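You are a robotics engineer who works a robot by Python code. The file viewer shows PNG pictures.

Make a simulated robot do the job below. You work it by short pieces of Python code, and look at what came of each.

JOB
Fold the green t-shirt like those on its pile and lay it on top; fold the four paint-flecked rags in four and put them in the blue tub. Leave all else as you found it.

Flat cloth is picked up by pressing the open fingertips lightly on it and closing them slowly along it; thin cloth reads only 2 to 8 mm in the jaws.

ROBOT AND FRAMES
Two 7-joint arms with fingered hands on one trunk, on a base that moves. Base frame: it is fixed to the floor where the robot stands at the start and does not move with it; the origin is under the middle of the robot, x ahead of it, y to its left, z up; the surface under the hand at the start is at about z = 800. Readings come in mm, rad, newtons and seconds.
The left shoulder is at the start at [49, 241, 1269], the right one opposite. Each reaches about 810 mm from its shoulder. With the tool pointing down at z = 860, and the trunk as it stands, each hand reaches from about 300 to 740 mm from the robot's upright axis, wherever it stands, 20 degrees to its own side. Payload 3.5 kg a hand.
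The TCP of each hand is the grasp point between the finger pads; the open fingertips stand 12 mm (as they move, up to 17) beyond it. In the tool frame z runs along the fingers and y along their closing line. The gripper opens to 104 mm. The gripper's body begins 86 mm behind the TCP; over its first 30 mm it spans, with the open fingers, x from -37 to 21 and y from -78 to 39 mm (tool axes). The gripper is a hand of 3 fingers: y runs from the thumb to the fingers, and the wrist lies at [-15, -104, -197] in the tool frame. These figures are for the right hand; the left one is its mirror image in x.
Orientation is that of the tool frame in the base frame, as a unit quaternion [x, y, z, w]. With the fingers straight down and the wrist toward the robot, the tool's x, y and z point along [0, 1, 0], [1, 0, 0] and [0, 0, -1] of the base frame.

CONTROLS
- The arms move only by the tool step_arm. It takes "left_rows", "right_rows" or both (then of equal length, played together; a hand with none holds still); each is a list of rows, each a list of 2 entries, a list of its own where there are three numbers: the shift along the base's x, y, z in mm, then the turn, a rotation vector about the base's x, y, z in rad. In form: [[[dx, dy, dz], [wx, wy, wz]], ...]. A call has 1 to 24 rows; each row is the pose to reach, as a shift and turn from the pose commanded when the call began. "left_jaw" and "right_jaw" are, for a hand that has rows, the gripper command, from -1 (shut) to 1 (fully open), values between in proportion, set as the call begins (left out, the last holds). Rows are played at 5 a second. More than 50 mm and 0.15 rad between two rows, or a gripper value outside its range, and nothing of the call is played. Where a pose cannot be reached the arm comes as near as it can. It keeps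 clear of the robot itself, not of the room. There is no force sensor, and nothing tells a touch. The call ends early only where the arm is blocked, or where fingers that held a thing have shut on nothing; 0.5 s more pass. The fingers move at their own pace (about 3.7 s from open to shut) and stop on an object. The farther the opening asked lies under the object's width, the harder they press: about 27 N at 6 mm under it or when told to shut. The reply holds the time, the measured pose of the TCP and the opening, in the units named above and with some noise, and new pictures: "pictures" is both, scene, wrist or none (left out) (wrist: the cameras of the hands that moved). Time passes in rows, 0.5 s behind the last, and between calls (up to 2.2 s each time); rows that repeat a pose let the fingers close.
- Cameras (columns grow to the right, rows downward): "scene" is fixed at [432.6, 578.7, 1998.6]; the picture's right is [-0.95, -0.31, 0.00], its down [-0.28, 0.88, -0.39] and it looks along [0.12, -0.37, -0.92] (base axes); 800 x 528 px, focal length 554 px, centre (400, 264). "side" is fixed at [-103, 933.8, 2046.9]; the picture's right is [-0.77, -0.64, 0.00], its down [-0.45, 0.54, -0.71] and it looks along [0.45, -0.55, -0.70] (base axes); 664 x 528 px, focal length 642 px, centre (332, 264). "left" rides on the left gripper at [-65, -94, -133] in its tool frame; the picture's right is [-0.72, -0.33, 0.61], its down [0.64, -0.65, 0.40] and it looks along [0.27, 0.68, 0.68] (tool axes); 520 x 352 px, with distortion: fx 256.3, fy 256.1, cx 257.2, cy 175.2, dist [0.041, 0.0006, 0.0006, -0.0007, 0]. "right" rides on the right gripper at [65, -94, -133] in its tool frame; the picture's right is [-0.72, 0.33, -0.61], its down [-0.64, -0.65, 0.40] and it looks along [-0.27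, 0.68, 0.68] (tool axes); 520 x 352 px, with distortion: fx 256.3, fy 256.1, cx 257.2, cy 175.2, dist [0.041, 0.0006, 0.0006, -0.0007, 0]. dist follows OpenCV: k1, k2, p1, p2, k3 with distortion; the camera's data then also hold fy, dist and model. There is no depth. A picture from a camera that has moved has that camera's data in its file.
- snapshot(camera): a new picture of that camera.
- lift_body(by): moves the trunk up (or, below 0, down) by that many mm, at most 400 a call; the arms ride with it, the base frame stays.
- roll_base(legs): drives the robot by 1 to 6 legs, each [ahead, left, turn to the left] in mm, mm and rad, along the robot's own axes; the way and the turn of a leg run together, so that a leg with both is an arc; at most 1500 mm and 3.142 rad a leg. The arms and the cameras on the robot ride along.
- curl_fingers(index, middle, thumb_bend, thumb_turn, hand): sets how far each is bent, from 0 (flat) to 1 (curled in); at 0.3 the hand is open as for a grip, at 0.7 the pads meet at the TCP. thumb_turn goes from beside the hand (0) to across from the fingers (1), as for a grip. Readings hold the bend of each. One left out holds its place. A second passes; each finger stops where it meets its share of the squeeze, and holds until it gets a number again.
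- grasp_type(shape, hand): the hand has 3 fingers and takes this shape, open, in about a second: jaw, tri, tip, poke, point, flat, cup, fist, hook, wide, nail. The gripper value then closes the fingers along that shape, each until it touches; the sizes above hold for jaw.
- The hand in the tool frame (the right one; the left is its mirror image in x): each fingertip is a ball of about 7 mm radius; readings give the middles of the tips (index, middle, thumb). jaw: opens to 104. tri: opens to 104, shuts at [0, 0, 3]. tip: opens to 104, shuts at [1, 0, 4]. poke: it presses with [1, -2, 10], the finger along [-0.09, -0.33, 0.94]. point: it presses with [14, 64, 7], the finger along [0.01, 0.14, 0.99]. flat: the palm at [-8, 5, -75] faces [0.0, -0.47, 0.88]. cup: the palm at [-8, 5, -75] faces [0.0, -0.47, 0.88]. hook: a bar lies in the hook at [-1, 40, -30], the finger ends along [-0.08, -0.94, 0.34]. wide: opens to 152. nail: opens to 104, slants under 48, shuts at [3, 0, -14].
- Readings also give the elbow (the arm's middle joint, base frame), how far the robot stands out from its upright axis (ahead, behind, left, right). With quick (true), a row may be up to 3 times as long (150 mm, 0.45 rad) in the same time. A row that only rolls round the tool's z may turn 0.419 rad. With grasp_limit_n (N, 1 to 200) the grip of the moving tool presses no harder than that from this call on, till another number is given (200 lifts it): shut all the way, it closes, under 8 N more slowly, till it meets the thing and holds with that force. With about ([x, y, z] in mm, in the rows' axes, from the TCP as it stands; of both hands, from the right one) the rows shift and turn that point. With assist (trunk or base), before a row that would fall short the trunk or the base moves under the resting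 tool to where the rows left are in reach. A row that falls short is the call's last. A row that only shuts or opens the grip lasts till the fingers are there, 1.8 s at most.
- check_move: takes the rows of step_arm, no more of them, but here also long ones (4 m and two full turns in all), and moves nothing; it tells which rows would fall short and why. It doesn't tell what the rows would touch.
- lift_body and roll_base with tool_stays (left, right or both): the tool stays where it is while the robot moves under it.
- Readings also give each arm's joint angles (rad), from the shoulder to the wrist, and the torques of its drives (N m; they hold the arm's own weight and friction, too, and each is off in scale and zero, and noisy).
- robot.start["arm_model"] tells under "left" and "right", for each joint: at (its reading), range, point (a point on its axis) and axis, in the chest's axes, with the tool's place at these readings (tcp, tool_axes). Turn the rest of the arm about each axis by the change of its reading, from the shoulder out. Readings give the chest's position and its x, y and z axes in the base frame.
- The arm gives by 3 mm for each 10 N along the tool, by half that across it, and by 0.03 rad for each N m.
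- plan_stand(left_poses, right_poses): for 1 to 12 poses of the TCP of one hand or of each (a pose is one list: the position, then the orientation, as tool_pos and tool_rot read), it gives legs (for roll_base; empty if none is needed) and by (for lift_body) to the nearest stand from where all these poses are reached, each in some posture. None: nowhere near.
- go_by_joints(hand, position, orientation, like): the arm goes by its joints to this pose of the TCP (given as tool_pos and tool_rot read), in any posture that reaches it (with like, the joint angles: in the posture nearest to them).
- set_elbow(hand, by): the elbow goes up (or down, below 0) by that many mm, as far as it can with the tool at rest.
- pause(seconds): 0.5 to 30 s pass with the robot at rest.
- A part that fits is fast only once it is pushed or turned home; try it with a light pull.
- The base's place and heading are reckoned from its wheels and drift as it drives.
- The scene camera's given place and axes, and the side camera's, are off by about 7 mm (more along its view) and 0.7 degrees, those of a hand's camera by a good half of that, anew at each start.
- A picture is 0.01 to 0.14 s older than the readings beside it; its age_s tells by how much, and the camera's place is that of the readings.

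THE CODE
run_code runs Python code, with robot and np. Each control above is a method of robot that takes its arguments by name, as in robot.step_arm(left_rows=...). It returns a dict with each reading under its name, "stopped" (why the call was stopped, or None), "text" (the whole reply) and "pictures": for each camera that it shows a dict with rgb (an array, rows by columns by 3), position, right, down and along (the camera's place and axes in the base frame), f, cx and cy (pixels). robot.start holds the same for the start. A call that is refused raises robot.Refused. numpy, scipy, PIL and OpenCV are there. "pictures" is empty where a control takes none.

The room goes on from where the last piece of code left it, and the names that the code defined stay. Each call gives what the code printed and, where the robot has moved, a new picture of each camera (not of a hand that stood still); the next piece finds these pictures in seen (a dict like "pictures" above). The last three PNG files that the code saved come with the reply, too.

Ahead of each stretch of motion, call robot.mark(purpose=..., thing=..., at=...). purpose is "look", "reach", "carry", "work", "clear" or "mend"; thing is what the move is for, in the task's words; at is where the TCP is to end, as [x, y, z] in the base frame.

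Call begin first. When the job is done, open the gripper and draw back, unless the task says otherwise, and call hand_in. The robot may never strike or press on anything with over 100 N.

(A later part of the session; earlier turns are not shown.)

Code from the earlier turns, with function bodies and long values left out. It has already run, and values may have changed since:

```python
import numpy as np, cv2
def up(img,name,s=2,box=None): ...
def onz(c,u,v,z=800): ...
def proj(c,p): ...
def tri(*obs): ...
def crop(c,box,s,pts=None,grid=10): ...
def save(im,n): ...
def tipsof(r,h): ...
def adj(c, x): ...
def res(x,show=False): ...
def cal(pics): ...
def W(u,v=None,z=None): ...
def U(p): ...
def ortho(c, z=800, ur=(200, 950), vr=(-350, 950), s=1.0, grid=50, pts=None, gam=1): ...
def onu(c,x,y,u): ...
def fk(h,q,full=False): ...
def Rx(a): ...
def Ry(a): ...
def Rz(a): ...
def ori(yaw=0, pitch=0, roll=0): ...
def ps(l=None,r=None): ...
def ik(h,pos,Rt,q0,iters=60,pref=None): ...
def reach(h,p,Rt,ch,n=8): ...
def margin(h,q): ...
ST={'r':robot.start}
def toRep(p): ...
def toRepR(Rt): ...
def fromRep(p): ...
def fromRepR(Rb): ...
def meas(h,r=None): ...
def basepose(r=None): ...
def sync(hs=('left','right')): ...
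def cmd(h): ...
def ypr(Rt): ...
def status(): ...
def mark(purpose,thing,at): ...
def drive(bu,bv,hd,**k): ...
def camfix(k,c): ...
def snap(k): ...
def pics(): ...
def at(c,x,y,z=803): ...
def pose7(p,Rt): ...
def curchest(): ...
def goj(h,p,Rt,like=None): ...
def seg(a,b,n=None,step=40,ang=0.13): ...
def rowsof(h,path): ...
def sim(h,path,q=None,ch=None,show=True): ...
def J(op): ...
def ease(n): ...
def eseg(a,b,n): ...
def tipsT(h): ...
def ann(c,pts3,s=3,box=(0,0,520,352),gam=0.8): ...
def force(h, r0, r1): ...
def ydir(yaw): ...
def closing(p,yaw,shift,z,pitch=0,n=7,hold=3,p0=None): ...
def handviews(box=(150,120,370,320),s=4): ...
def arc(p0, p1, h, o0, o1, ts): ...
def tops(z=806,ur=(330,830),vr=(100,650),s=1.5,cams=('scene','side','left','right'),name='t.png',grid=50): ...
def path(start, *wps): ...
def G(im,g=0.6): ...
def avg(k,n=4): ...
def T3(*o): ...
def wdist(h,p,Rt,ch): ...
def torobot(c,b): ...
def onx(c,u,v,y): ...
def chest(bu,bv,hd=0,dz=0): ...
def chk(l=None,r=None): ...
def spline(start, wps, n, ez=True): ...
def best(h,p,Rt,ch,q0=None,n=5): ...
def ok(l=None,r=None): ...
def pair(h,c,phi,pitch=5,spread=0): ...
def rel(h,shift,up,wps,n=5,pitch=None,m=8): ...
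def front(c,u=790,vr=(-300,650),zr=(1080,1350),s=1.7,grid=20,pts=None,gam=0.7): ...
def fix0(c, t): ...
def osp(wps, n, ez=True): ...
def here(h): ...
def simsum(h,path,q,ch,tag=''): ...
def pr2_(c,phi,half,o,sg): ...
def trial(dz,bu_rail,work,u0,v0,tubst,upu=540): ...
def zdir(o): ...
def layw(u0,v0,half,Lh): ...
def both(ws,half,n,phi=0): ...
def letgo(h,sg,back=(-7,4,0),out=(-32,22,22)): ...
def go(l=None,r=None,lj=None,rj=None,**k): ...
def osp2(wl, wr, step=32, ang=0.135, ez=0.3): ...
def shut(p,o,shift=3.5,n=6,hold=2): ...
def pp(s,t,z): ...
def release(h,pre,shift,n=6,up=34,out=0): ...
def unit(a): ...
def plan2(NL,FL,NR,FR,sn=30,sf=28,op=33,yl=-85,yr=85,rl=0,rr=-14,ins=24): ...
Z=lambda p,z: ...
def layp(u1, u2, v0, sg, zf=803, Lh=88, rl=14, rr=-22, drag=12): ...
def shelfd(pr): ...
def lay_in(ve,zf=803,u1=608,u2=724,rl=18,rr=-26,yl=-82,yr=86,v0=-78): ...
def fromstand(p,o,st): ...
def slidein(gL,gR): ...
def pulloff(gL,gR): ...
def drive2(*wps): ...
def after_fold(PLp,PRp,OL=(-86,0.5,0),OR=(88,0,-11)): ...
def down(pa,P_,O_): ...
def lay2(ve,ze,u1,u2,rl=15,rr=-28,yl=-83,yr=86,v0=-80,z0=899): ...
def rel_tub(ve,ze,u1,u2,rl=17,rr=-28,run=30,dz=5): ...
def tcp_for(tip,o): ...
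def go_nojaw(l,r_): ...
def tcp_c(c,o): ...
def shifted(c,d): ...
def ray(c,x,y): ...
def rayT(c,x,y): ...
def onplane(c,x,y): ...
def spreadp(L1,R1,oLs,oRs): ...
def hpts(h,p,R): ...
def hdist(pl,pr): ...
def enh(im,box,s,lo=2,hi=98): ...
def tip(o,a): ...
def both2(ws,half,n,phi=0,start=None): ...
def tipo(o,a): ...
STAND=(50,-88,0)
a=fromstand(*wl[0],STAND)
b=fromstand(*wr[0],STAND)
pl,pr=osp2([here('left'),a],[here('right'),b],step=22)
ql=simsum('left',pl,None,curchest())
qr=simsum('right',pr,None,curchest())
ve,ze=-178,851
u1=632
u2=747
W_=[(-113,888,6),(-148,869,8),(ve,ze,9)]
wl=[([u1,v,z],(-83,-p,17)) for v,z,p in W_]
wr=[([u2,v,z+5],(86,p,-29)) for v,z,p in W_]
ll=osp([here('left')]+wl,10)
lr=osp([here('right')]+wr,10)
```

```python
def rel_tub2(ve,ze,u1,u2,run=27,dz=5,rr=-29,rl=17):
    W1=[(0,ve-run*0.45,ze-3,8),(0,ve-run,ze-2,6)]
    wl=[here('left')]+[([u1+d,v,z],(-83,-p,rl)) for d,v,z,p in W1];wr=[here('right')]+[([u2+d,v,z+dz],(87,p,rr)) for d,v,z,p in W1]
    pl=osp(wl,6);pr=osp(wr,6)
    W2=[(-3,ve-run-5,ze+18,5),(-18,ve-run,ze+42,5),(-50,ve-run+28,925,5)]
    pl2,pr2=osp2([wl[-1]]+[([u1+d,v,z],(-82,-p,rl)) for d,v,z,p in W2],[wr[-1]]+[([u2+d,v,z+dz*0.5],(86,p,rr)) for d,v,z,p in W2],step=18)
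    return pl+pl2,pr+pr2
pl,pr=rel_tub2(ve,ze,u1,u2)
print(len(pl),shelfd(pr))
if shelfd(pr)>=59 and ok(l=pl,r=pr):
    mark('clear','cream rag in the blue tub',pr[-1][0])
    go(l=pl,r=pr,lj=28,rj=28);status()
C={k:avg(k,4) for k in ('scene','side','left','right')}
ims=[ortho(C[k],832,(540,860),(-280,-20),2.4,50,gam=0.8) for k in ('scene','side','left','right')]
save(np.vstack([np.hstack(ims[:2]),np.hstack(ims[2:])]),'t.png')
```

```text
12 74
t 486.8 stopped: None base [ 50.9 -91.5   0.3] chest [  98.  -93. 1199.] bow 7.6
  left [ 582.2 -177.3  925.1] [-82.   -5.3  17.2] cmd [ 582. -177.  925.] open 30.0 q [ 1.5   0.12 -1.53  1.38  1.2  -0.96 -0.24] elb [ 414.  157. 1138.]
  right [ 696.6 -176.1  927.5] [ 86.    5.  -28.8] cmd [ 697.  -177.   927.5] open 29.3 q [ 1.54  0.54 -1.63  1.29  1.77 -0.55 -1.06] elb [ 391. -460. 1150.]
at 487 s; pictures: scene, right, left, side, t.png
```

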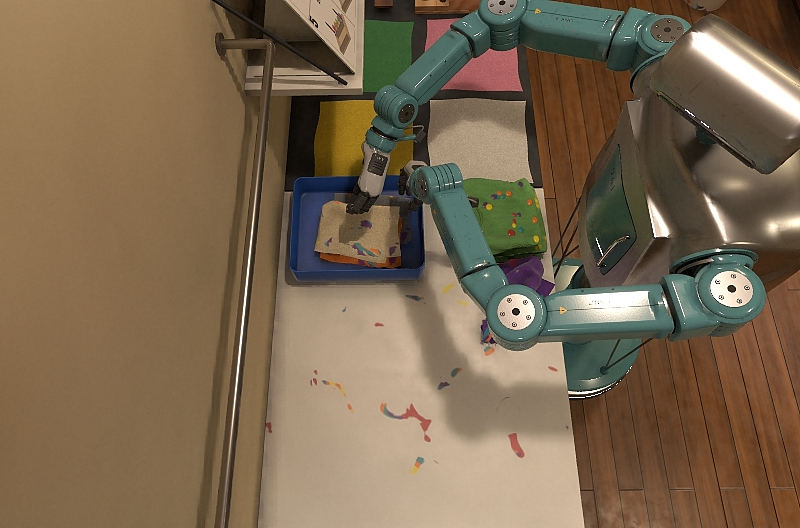

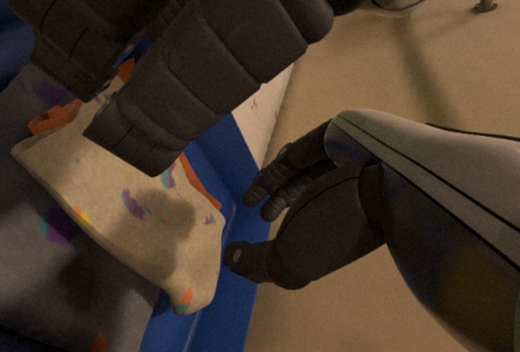

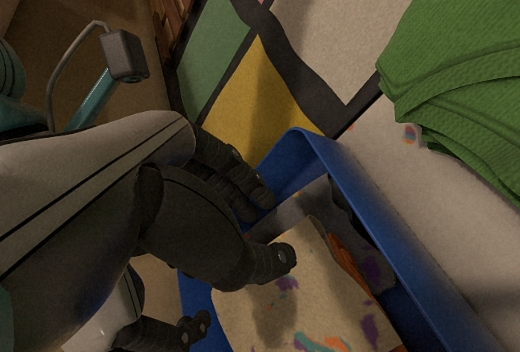

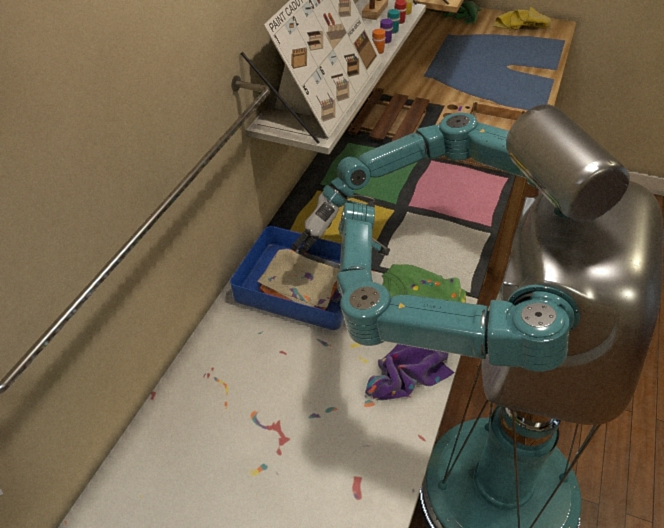

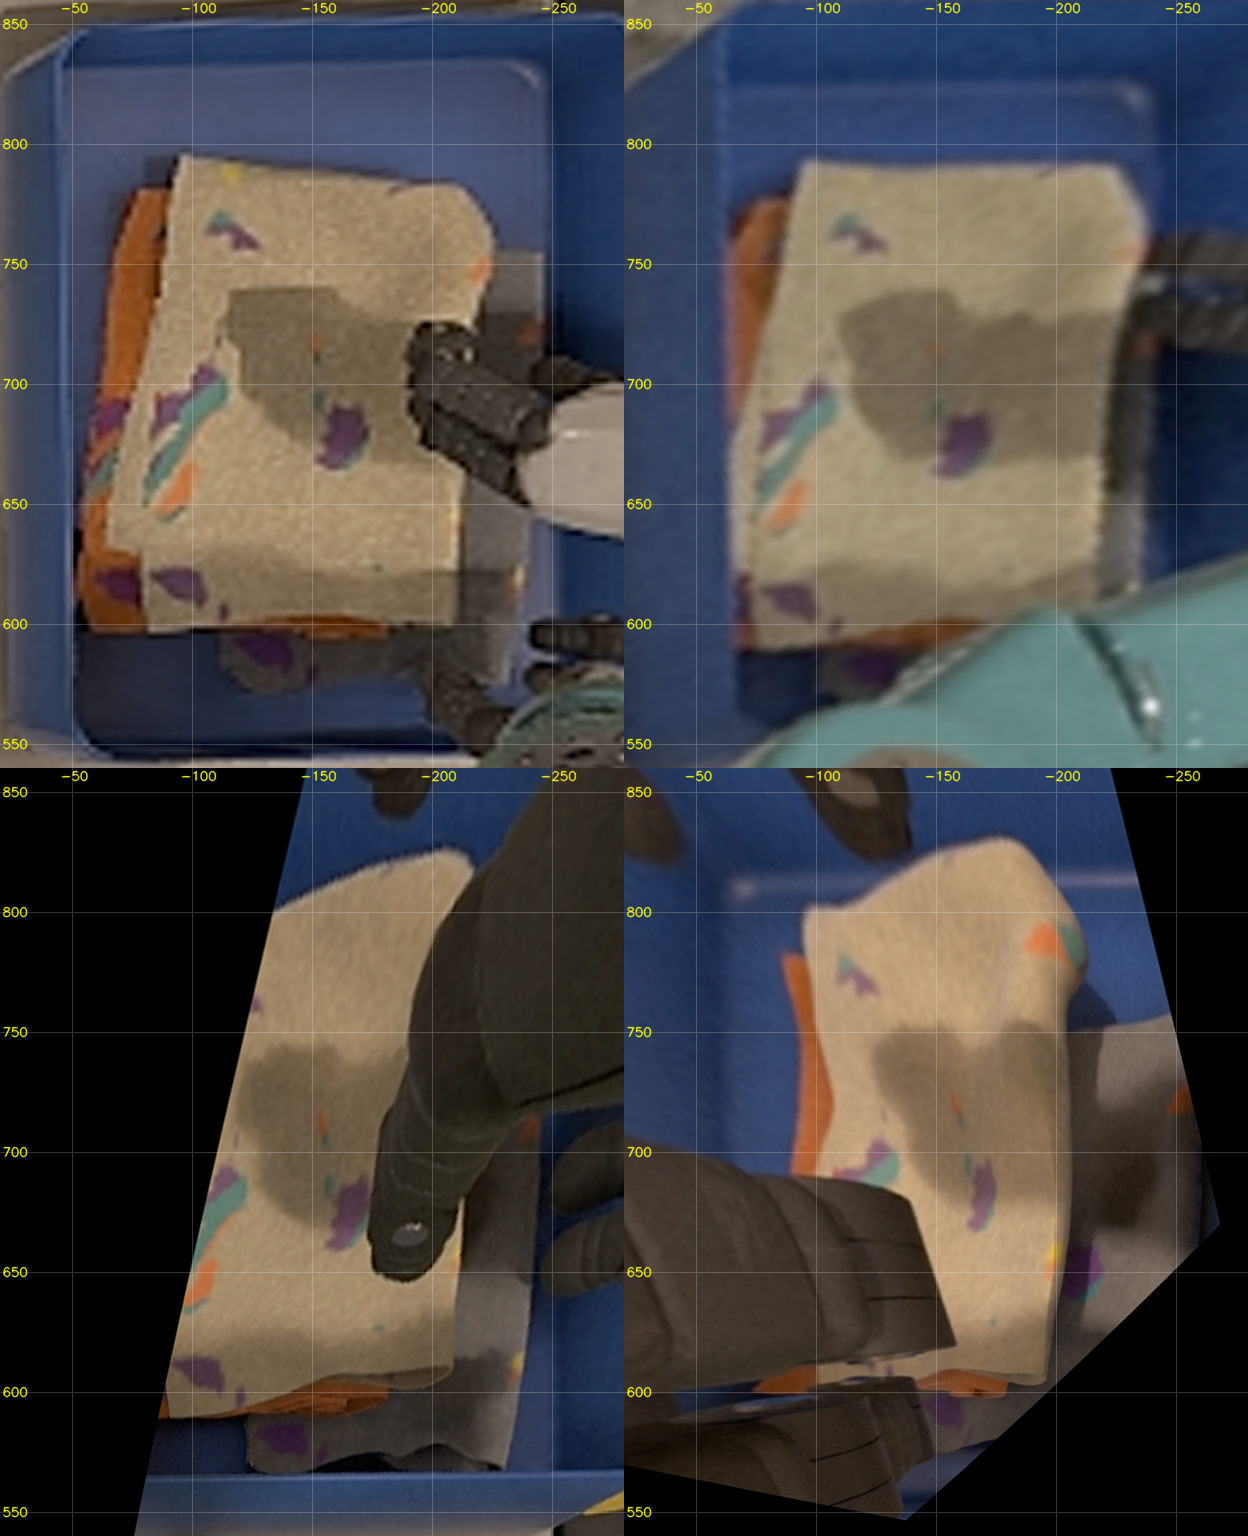

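```python
save(np.hstack([crop(G(C['scene']['rgb'],0.8),(305,190,420,280),7),crop(G(C['side']['rgb'],0.8),(245,235,360,325),7)]),'a.png')
save(np.hstack([crop(G(C['left']['rgb'],0.6),(240,200,420,352),4.5),crop(G(C['right']['rgb'],0.7),(80,140,240,292),4.5)]),'b.png')
```

```text
at 487 s; pictures: a.png, b.png
```

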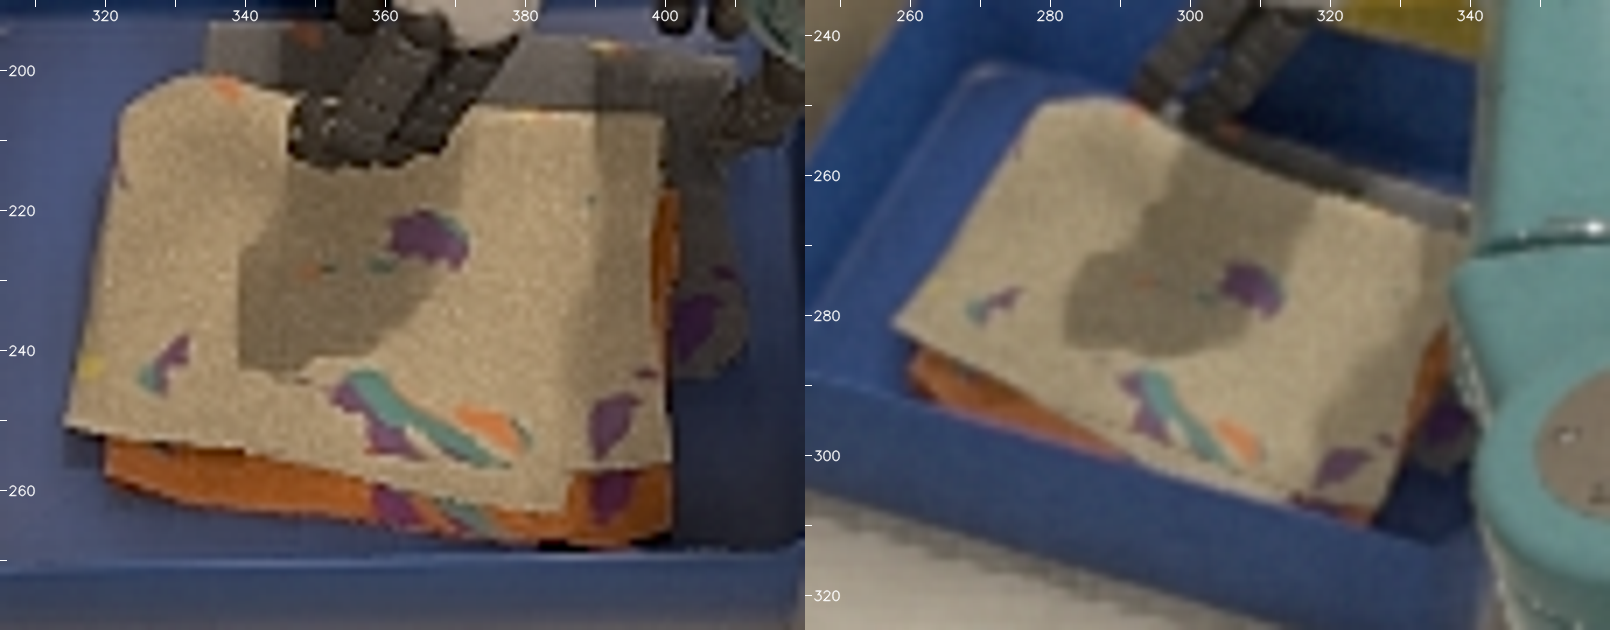

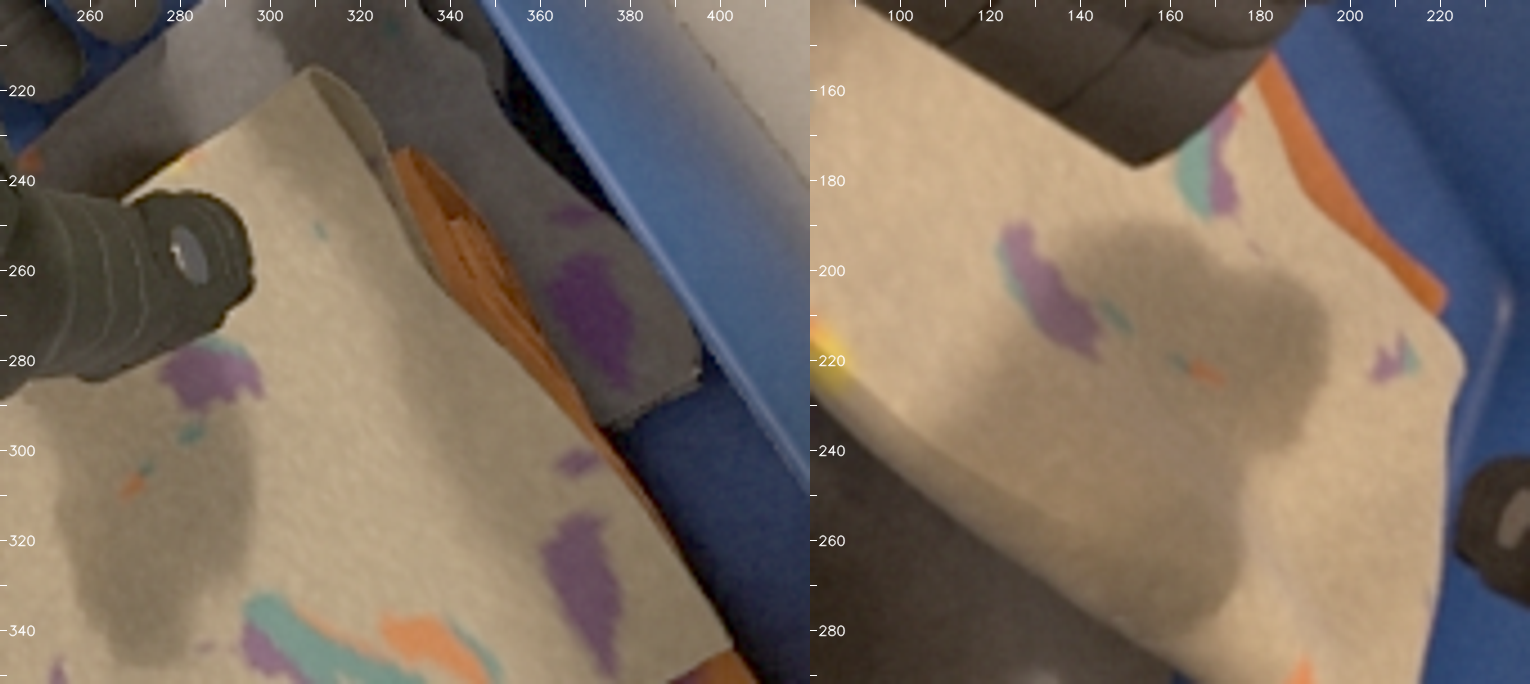

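```python
S_,D_,L_,R_=C['scene'],C['side'],C['left'],C['right']
print('spot',T3((S_,392.7,250.5),(D_,321.5,301.7),(L_,370,328)))
print('dot',T3((S_,397.3,243.4),(D_,327.7,298),(L_,368.5,302.5)))
print('c0',T3((S_,401,256),(D_,326,310),(L_,403,343.5)))
print('orange blob',T3((S_,375.5,250.5),(D_,307,298),(L_,335,342)))
print('big purple',T3((S_,366,224),(D_,309,276),(L_,287,283),(R_,133,206)))
print('big purple LR',T3((L_,287,283),(R_,133,206)))
print('orange dot',T3((L_,269.5,307.7),(R_,167.5,223)),T3((S_,349.5,228.7),(L_,269.5,307.7),(R_,167.5,223)))
print('teal dot',T3((L_,282.5,296),(R_,148,210.5)),T3((S_,359.5,228),(L_,282.5,296),(R_,148,210.5)))
print('streak top',T3((L_,298,333),(R_,168,187)),T3((S_,355,243.5),(L_,298,333),(R_,168,187)))
print('tiny',T3((L_,285.5,343.7),(R_,179,195.5)))
print('nose fleck',T3((S_,328.5,242.3),(D_,271.5,278.5),(R_,210,220)))
print('nose corner',T3((S_,314,250.5),(D_,257.5,281),(R_,225.5,221)))
print('L2',T3((S_,385.5,263),(D_,312,311)))
print('far right',T3((S_,337.5,203),(D_,292,251),(R_,189,296)))
```

```text
spot (array([ 616.2, -103.9,  815.9]), [1.1, 0.8, 1.7])
dot (array([ 605.4, -120.5,  817.4]), [0.4, 0.6, 1.0])
c0 (array([597.7, -88.8, 811.5]), [2.1, 3.2, 2.8])
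orange blob (array([ 656.4, -103.7,  815.5]), [0.8, 1.4, 2.2])
big purple (array([ 679.2, -167.2,  826.9]), [1.2, 2.3, 1.1, 4.1])
big purple LR (array([ 682.7, -167.2,  824.9]), [2.3, 2.3])
orange dot (array([ 722.3, -155.6,  825.4]), [2.4, 2.4]) (array([ 719. , -155.3,  827.3]), [2.5, 1.6, 3.8])
teal dot (array([ 698.7, -159.1,  822.6]), [2.4, 2.4]) (array([ 696. , -158.7,  824. ]), [2.6, 1.5, 3.7])
streak top (array([ 706.1, -122.3,  815.2]), [4.3, 4.3]) (array([ 705. , -122.1,  815.5]), [1.4, 3.8, 4.8])
tiny (array([ 724.1, -118.9,  817.8]), [2.2, 2.2])
nose fleck (array([ 764.6, -117.7,  833.8]), [2.1, 2.4, 4.2])
nose corner (array([795.9, -97.3, 832.1]), [1.2, 2.7, 3.2])
L2 (array([632.4, -79. , 798.3]), [0.5, 0.5])
far right (array([ 744.2, -206.2,  862.3]), [3.2, 2.7, 5.0])
at 487 s; pictures: none, as the robot has not moved
```

```python
AL=np.array([617,-117,826.5]);AR=np.array([729,-122,829.5]);oL=(-90,5,12);oR=(88,-5,-24)
pl=osp([here('left'),(AL+[-8,-12,48],(-88,3,13)),(AL+[0,0,12],oL),(AL,oL)],9)
pr=osp([here('right'),(AR+[-8,-10,48],(88,-3,-25)),(AR+[0,0,12],oR),(AR,oR)],9)
print(hdist(pl,pr),shelfd(pr));simsum('left',pl,None,curchest());simsum('right',pr+[(AR+[18,-16,0],ori(*oR))],None,curchest())
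for h,p in (('left',pl),('right',pr)):
    print((p[-1][0]+np.array(ST['r'][h+'_fingertips'])@p[-1][1].T).round(1))
print(ok(l=pl,r=pr))
```

```text
[56, 58, 60, 63, 65, 67, 69, 69, 70] 69
 left err 0 margin 0.55 at 0 / 9 [ 1.49  0.15 -1.52  1.39  1.23 -0.93 -0.29] end [ 1.24  0.22 -1.39  1.07  1.62 -0.78 -1.03] elbow zmin [ 387.  189. 1067.]
 right err 14 margin 0.32 at 9 / 10 [ 1.37 -0.01 -1.43  0.36  1.85 -0.79 -1.59] end [ 1.37 -0.01 -1.43  0.36  1.85 -0.79 -1.59] elbow zmin [ 405. -299. 1101.]
[[ 611.9 -138.6  822.8]
 [ 629.2 -138.9  826.7]
 [ 618.1  -95.2  822.4]]
[[ 725.9 -101.4  821.7]
 [ 741.7 -101.8  829. ]
 [ 729.1 -143.8  828.7]]
True
at 487 s; pictures: scene, side
```

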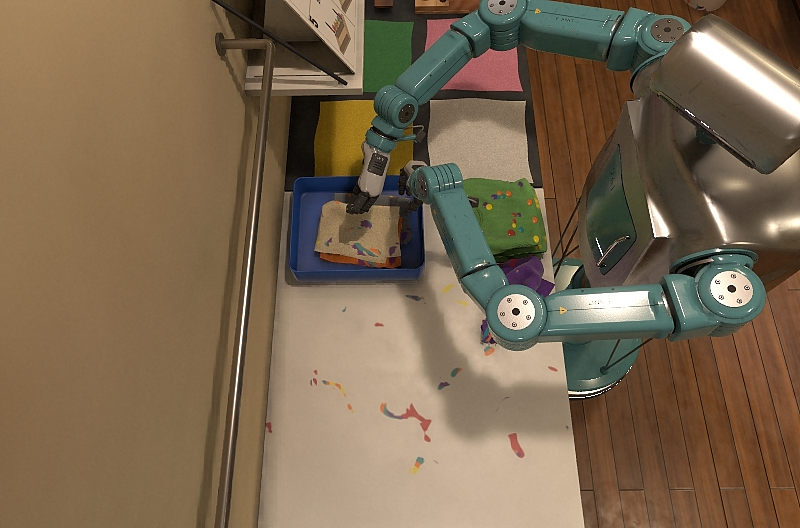

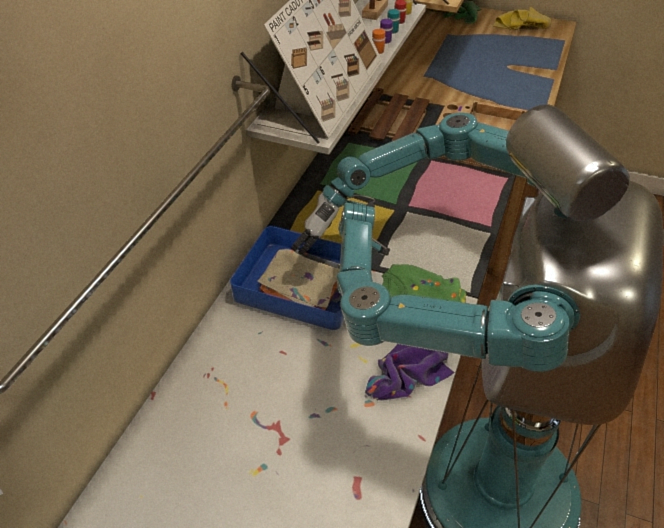

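```python
AL=np.array([613,-117,823.]);AR=np.array([725,-122,827.]);oL=(-89,8,15);oR=(88,-4,-30)
pl=osp([here('left'),(AL+[-8,-12,48],(-87,4,16)),(AL+[0,0,12],oL),(AL,oL)],9)
pr=osp([here('right'),(AR+[-8,-10,48],(88,-2,-30)),(AR+[0,0,12],oR),(AR,oR)],9)
print(hdist(pl,pr),shelfd(pr));simsum('right',pr+[(AR+[18,-16,0],ori(*oR))]*3,None,curchest())
for h,p in (('left',pl),('right',pr)):
    print((p[-1][0]+np.array(ST['r'][h+'_fingertips'])@p[-1][1].T).round(1))
if ok(l=pl,r=pr+[(AR+[18,-16,0],ori(*oR))]):
    mark('mend','cream rag, even its top layer',AR)
    go(l=pl,r=pr,lj=31,rj=31);status()
    print(tipsT('left').round(1),tipsT('right').round(1))
C={k:avg(k,3) for k in ('scene','side','left','right')}
ims=[ortho(C[k],818,(540,860),(-280,-20),2.4,50,gam=0.75) for k in ('scene','side','left','right')]
save(np.vstack([np.hstack(ims[:2]),np.hstack(ims[2:])]),'t.png')
```

```text
[55, 56, 57, 59, 60, 61, 62, 63, 63] 75
 right err 0 margin 0.47 at 11 / 12 [ 1.36  0.07 -1.53  0.52  1.88 -0.64 -1.56] end [ 1.36  0.07 -1.53  0.52  1.88 -0.64 -1.56] elbow zmin [ 406. -324. 1096.]
[[ 608.5 -138.9  820.2]
 [ 625.7 -138.5  825. ]
 [ 613.8  -95.4  817.8]]
[[ 722.6 -101.3  819.2]
 [ 737.5 -101.7  828.1]
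 [ 725.4 -143.8  825.9]]
t 489.1 stopped: None base [ 50.9 -91.5   0.3] chest [  98.  -93. 1199.] bow 7.6
  left [ 612.6 -117.5  824.1] [-88.9   8.3  15. ] cmd [ 613. -117.  823.] open 31.9 q [ 1.22  0.28 -1.42  1.18  1.59 -0.67 -0.99] elb [ 381.  207. 1060.]
  right [ 724.9 -121.1  828. ] [ 88.1  -4.2 -29.9] cmd [ 725. -122.  827.] open 31.5 q [ 1.38  0.14 -1.6   0.74  1.75 -0.58 -1.32] elb [ 407. -345. 1098.]
[[ 608.2 -139.9  821.9]
 [ 625.3 -139.   826.2]
 [ 613.   -94.8  817.9]] [[ 722.   -99.   819.8]
 [ 736.8  -99.7  828.2]
 [ 725.9 -145.7  827.5]]
at 489 s; pictures: scene, right, left, side, t.png
```

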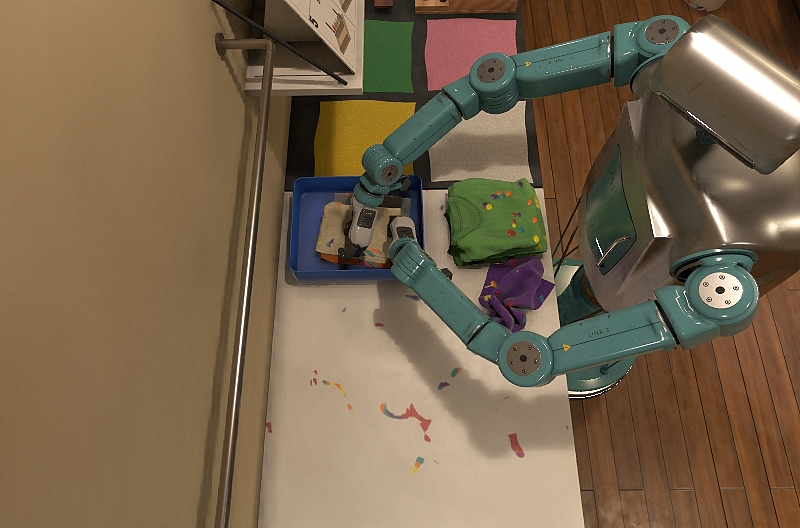

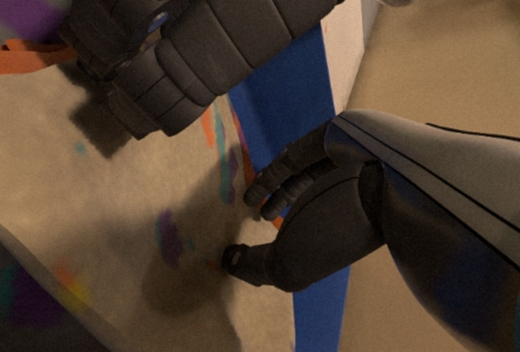

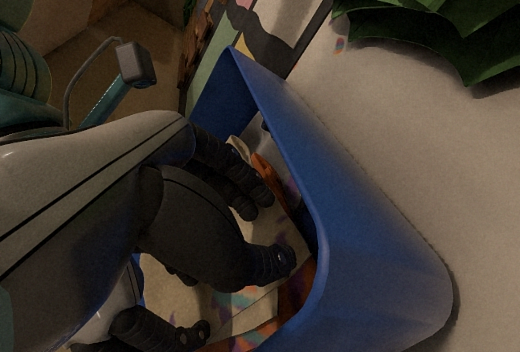

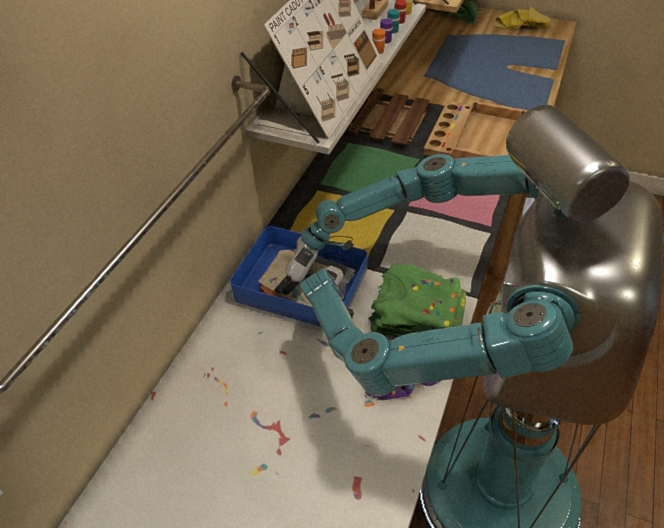

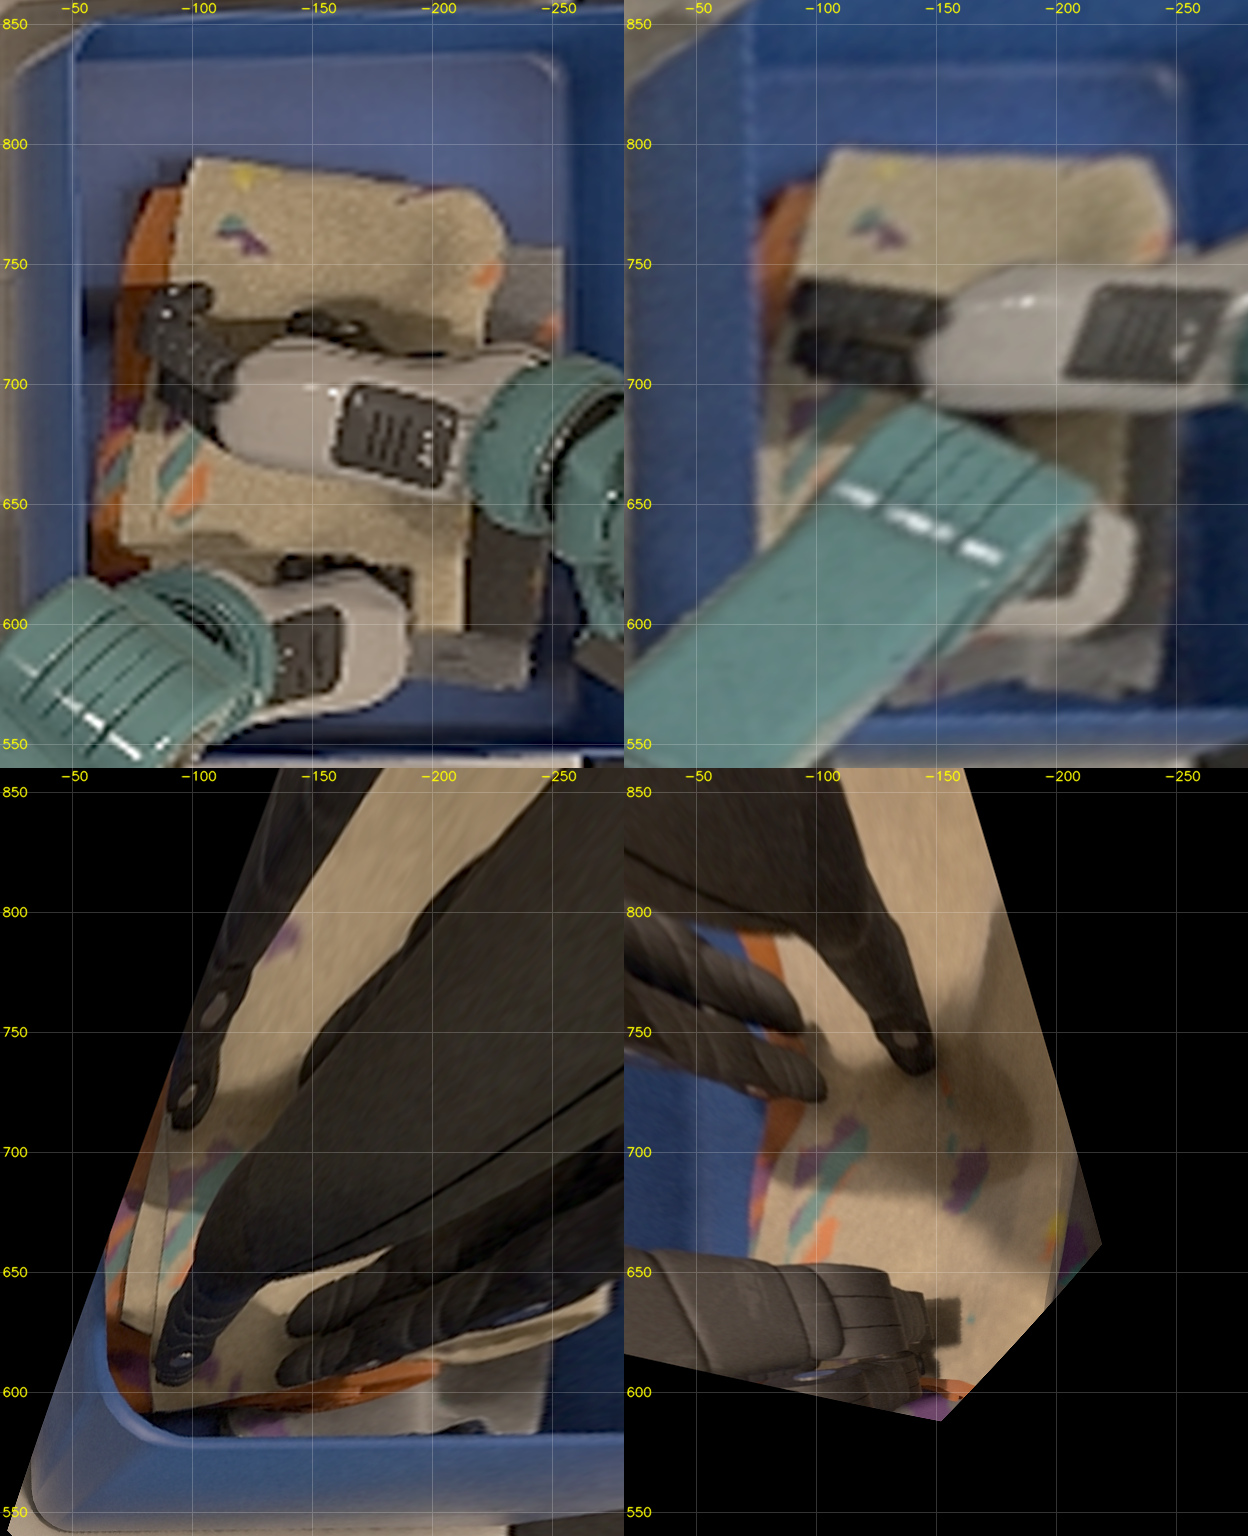

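```python
def shutv(p,o,dv,n=6,hold=2,dz=0):
    out=[(p+np.array([0,dv*min(1,i/n),dz]),ori(*o)) for i in range(1,n+1)]
    return out+[out[-1]]*hold
pl=shutv(AL,oL,-12,dz=-1);pr=shutv(AR,oR,-12,dz=-1)
go(l=pl,r=pr,lj=0,rj=0);status()
C={k:avg(k,3) for k in ('scene','side','left','right')}
ims=[ortho(C[k],818,(540,860),(-280,-20),2.4,50,gam=0.75) for k in ('scene','side','left','right')]
save(np.vstack([np.hstack(ims[:2]),np.hstack(ims[2:])]),'t.png')
save(np.hstack([crop(G(C['left']['rgb'],0.5),(170,150,340,352),4),crop(G(C['right']['rgb'],0.6),(130,90,330,292),4)]),'b.png')
```

```text
t 491.5 stopped: None base [ 50.9 -91.5   0.3] chest [  98.  -93. 1199.] bow 7.6
  left [ 613.8 -129.6  824.6] [-88.9   8.1  15.2] cmd [ 613. -129.  822.] open 0.0 q [ 1.22  0.25 -1.42  1.15  1.58 -0.66 -0.98] elb [ 383.  197. 1060.]
  right [ 724.2 -132.6  827.5] [ 88.1  -4.2 -29.9] cmd [ 725. -134.  826.] open 0.0 q [ 1.37  0.17 -1.59  0.77  1.74 -0.58 -1.32] elb [ 405. -355. 1097.]
at 493 s; pictures: scene, right, left, side, t.png, b.png
```

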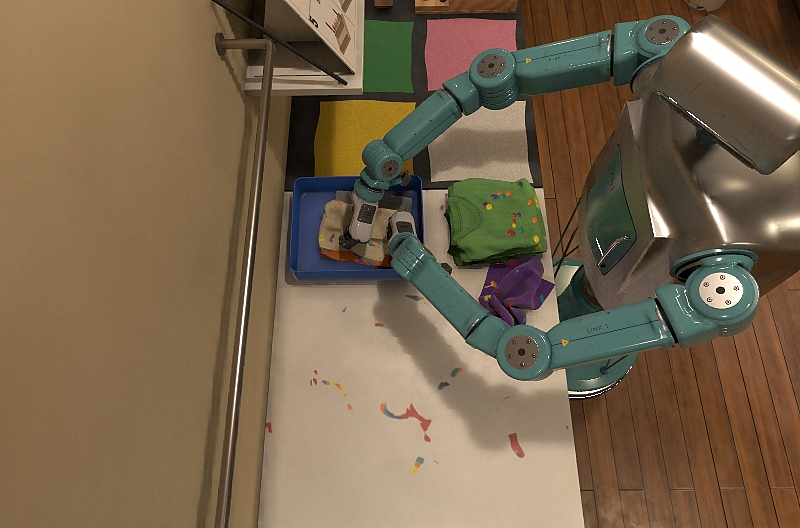

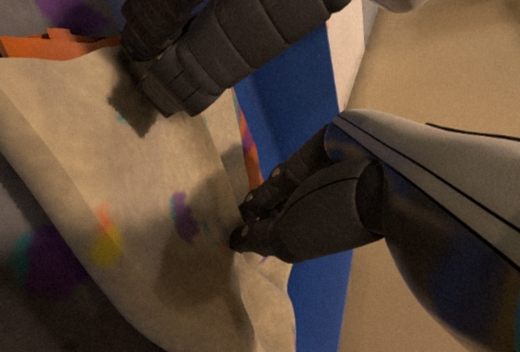

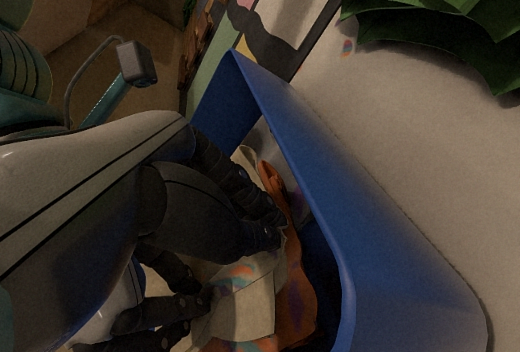

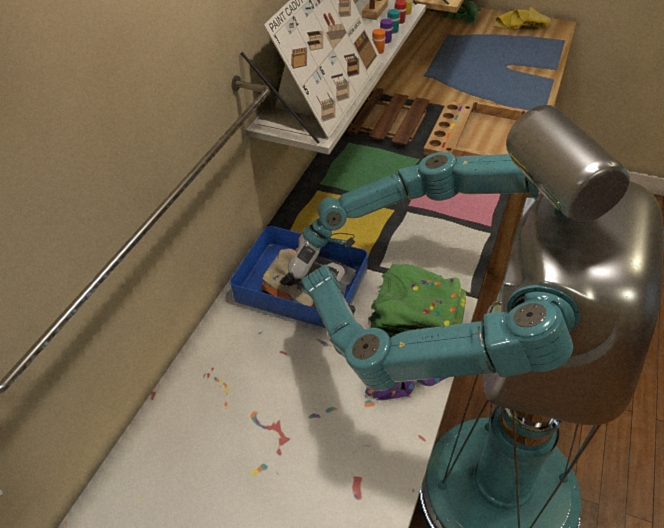

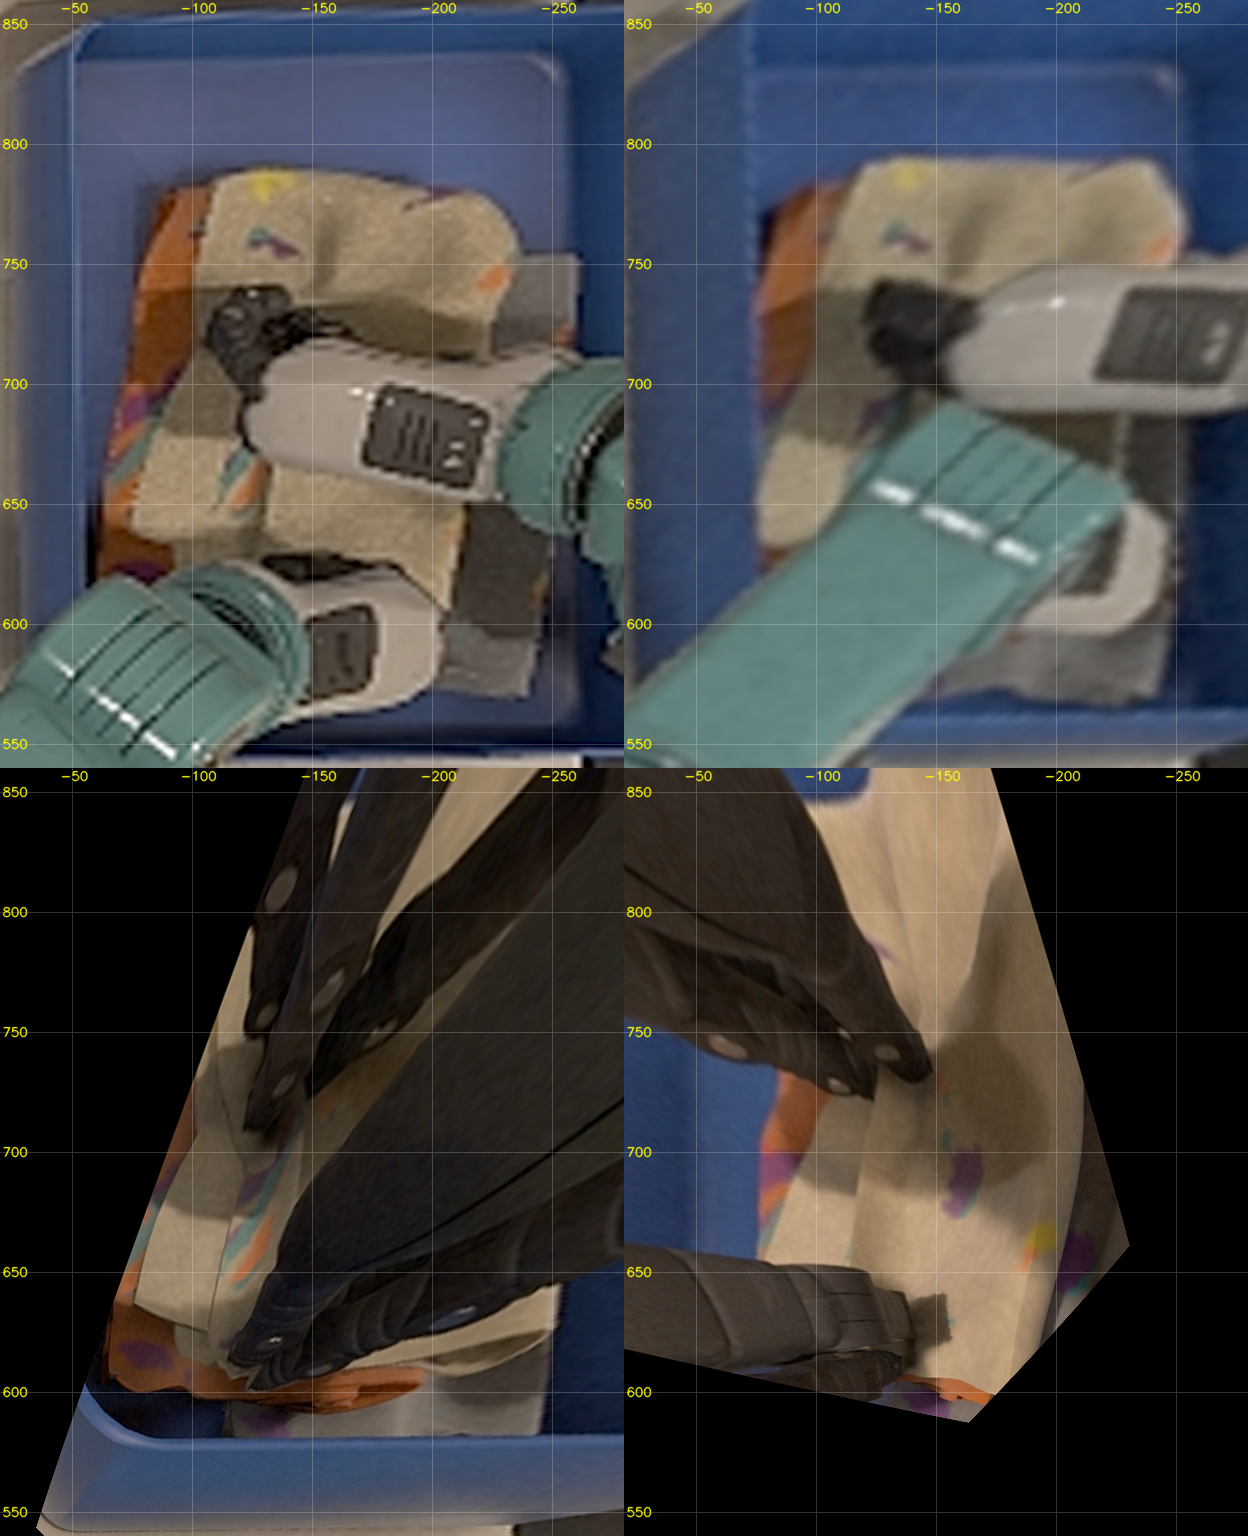

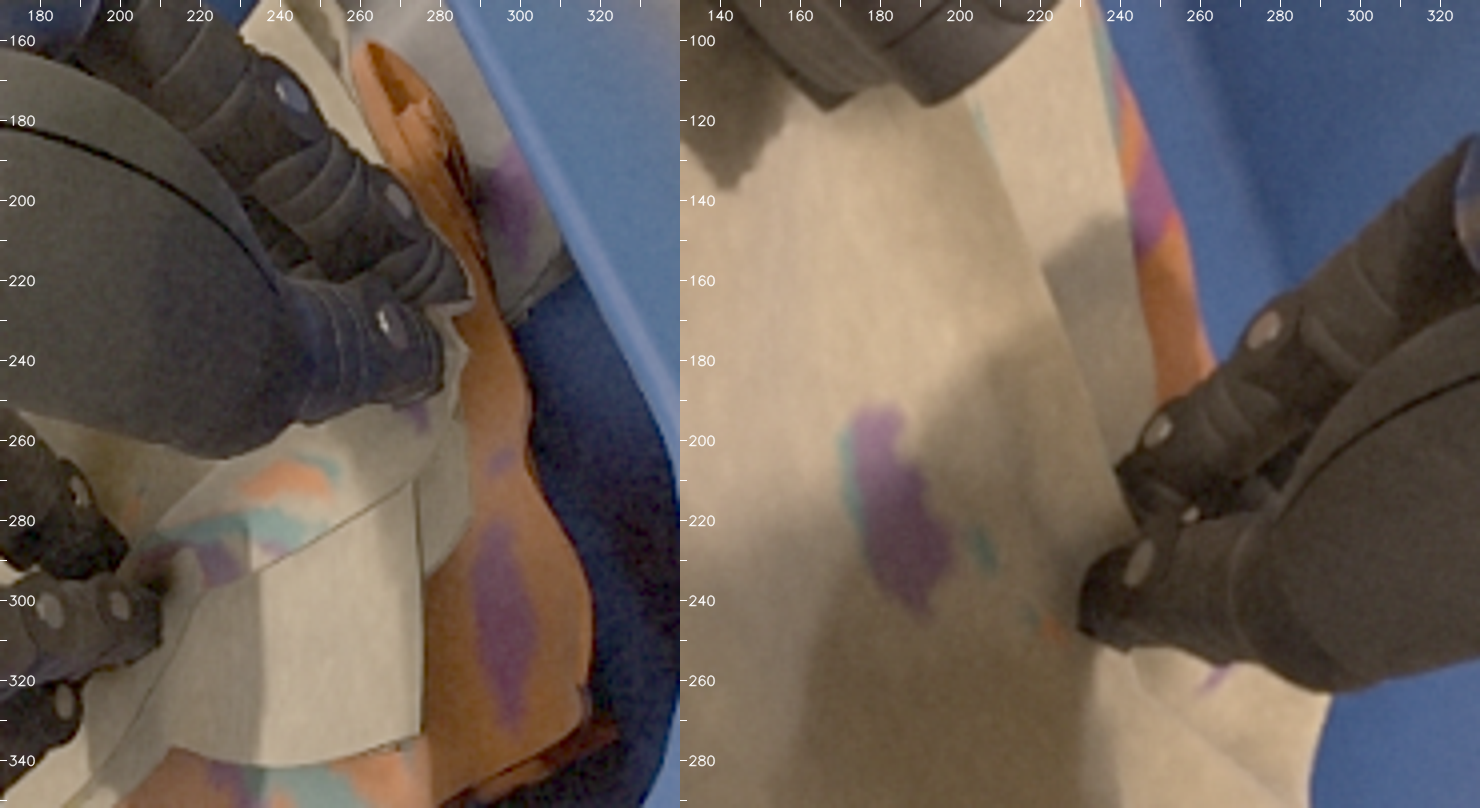

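```python
BL=cmd('left')[0];BR=cmd('right')[0]
pl=osp([here('left'),(BL+[2,-1,14],oL),(BL+[19,-1,21],oL)],5)
pr=osp([here('right'),(BR+[2,-1,14],oR),(BR+[18,-1,21],oR)],5)
if ok(l=pl,r=pr):
    mark('mend','cream rag, even its top layer',BR+[18,0,3])
    go(l=pl,r=pr);status()
C={k:avg(k,3) for k in ('scene','side','left','right')}
ims=[ortho(C[k],818,(540,860),(-280,-20),2.4,50,gam=0.75) for k in ('scene','side','left','right')]
save(np.vstack([np.hstack(ims[:2]),np.hstack(ims[2:])]),'t.png')
save(np.hstack([crop(G(C['left']['rgb'],0.5),(170,150,340,352),4),crop(G(C['right']['rgb'],0.6),(130,90,330,292),4)]),'b.png')
```

```text
t 495.7 stopped: None base [ 50.9 -91.5   0.3] chest [  99.  -93. 1199.] bow 7.6
  left [ 631.4 -130.8  843.4] [-89.1   8.   14.9] cmd [ 632. -130.  843.] open 0.0 q [ 1.25  0.21 -1.38  1.06  1.63 -0.72 -1.04] elb [ 390.  185. 1071.]
  right [ 742.4 -134.   847.4] [ 88.1  -4.1 -29.8] cmd [ 743. -135.  847.] open 0.0 q [ 1.41  0.11 -1.56  0.62  1.84 -0.65 -1.44] elb [ 409. -336. 1108.]
at 496 s; pictures: scene, right, left, side, t.png, b.png
```

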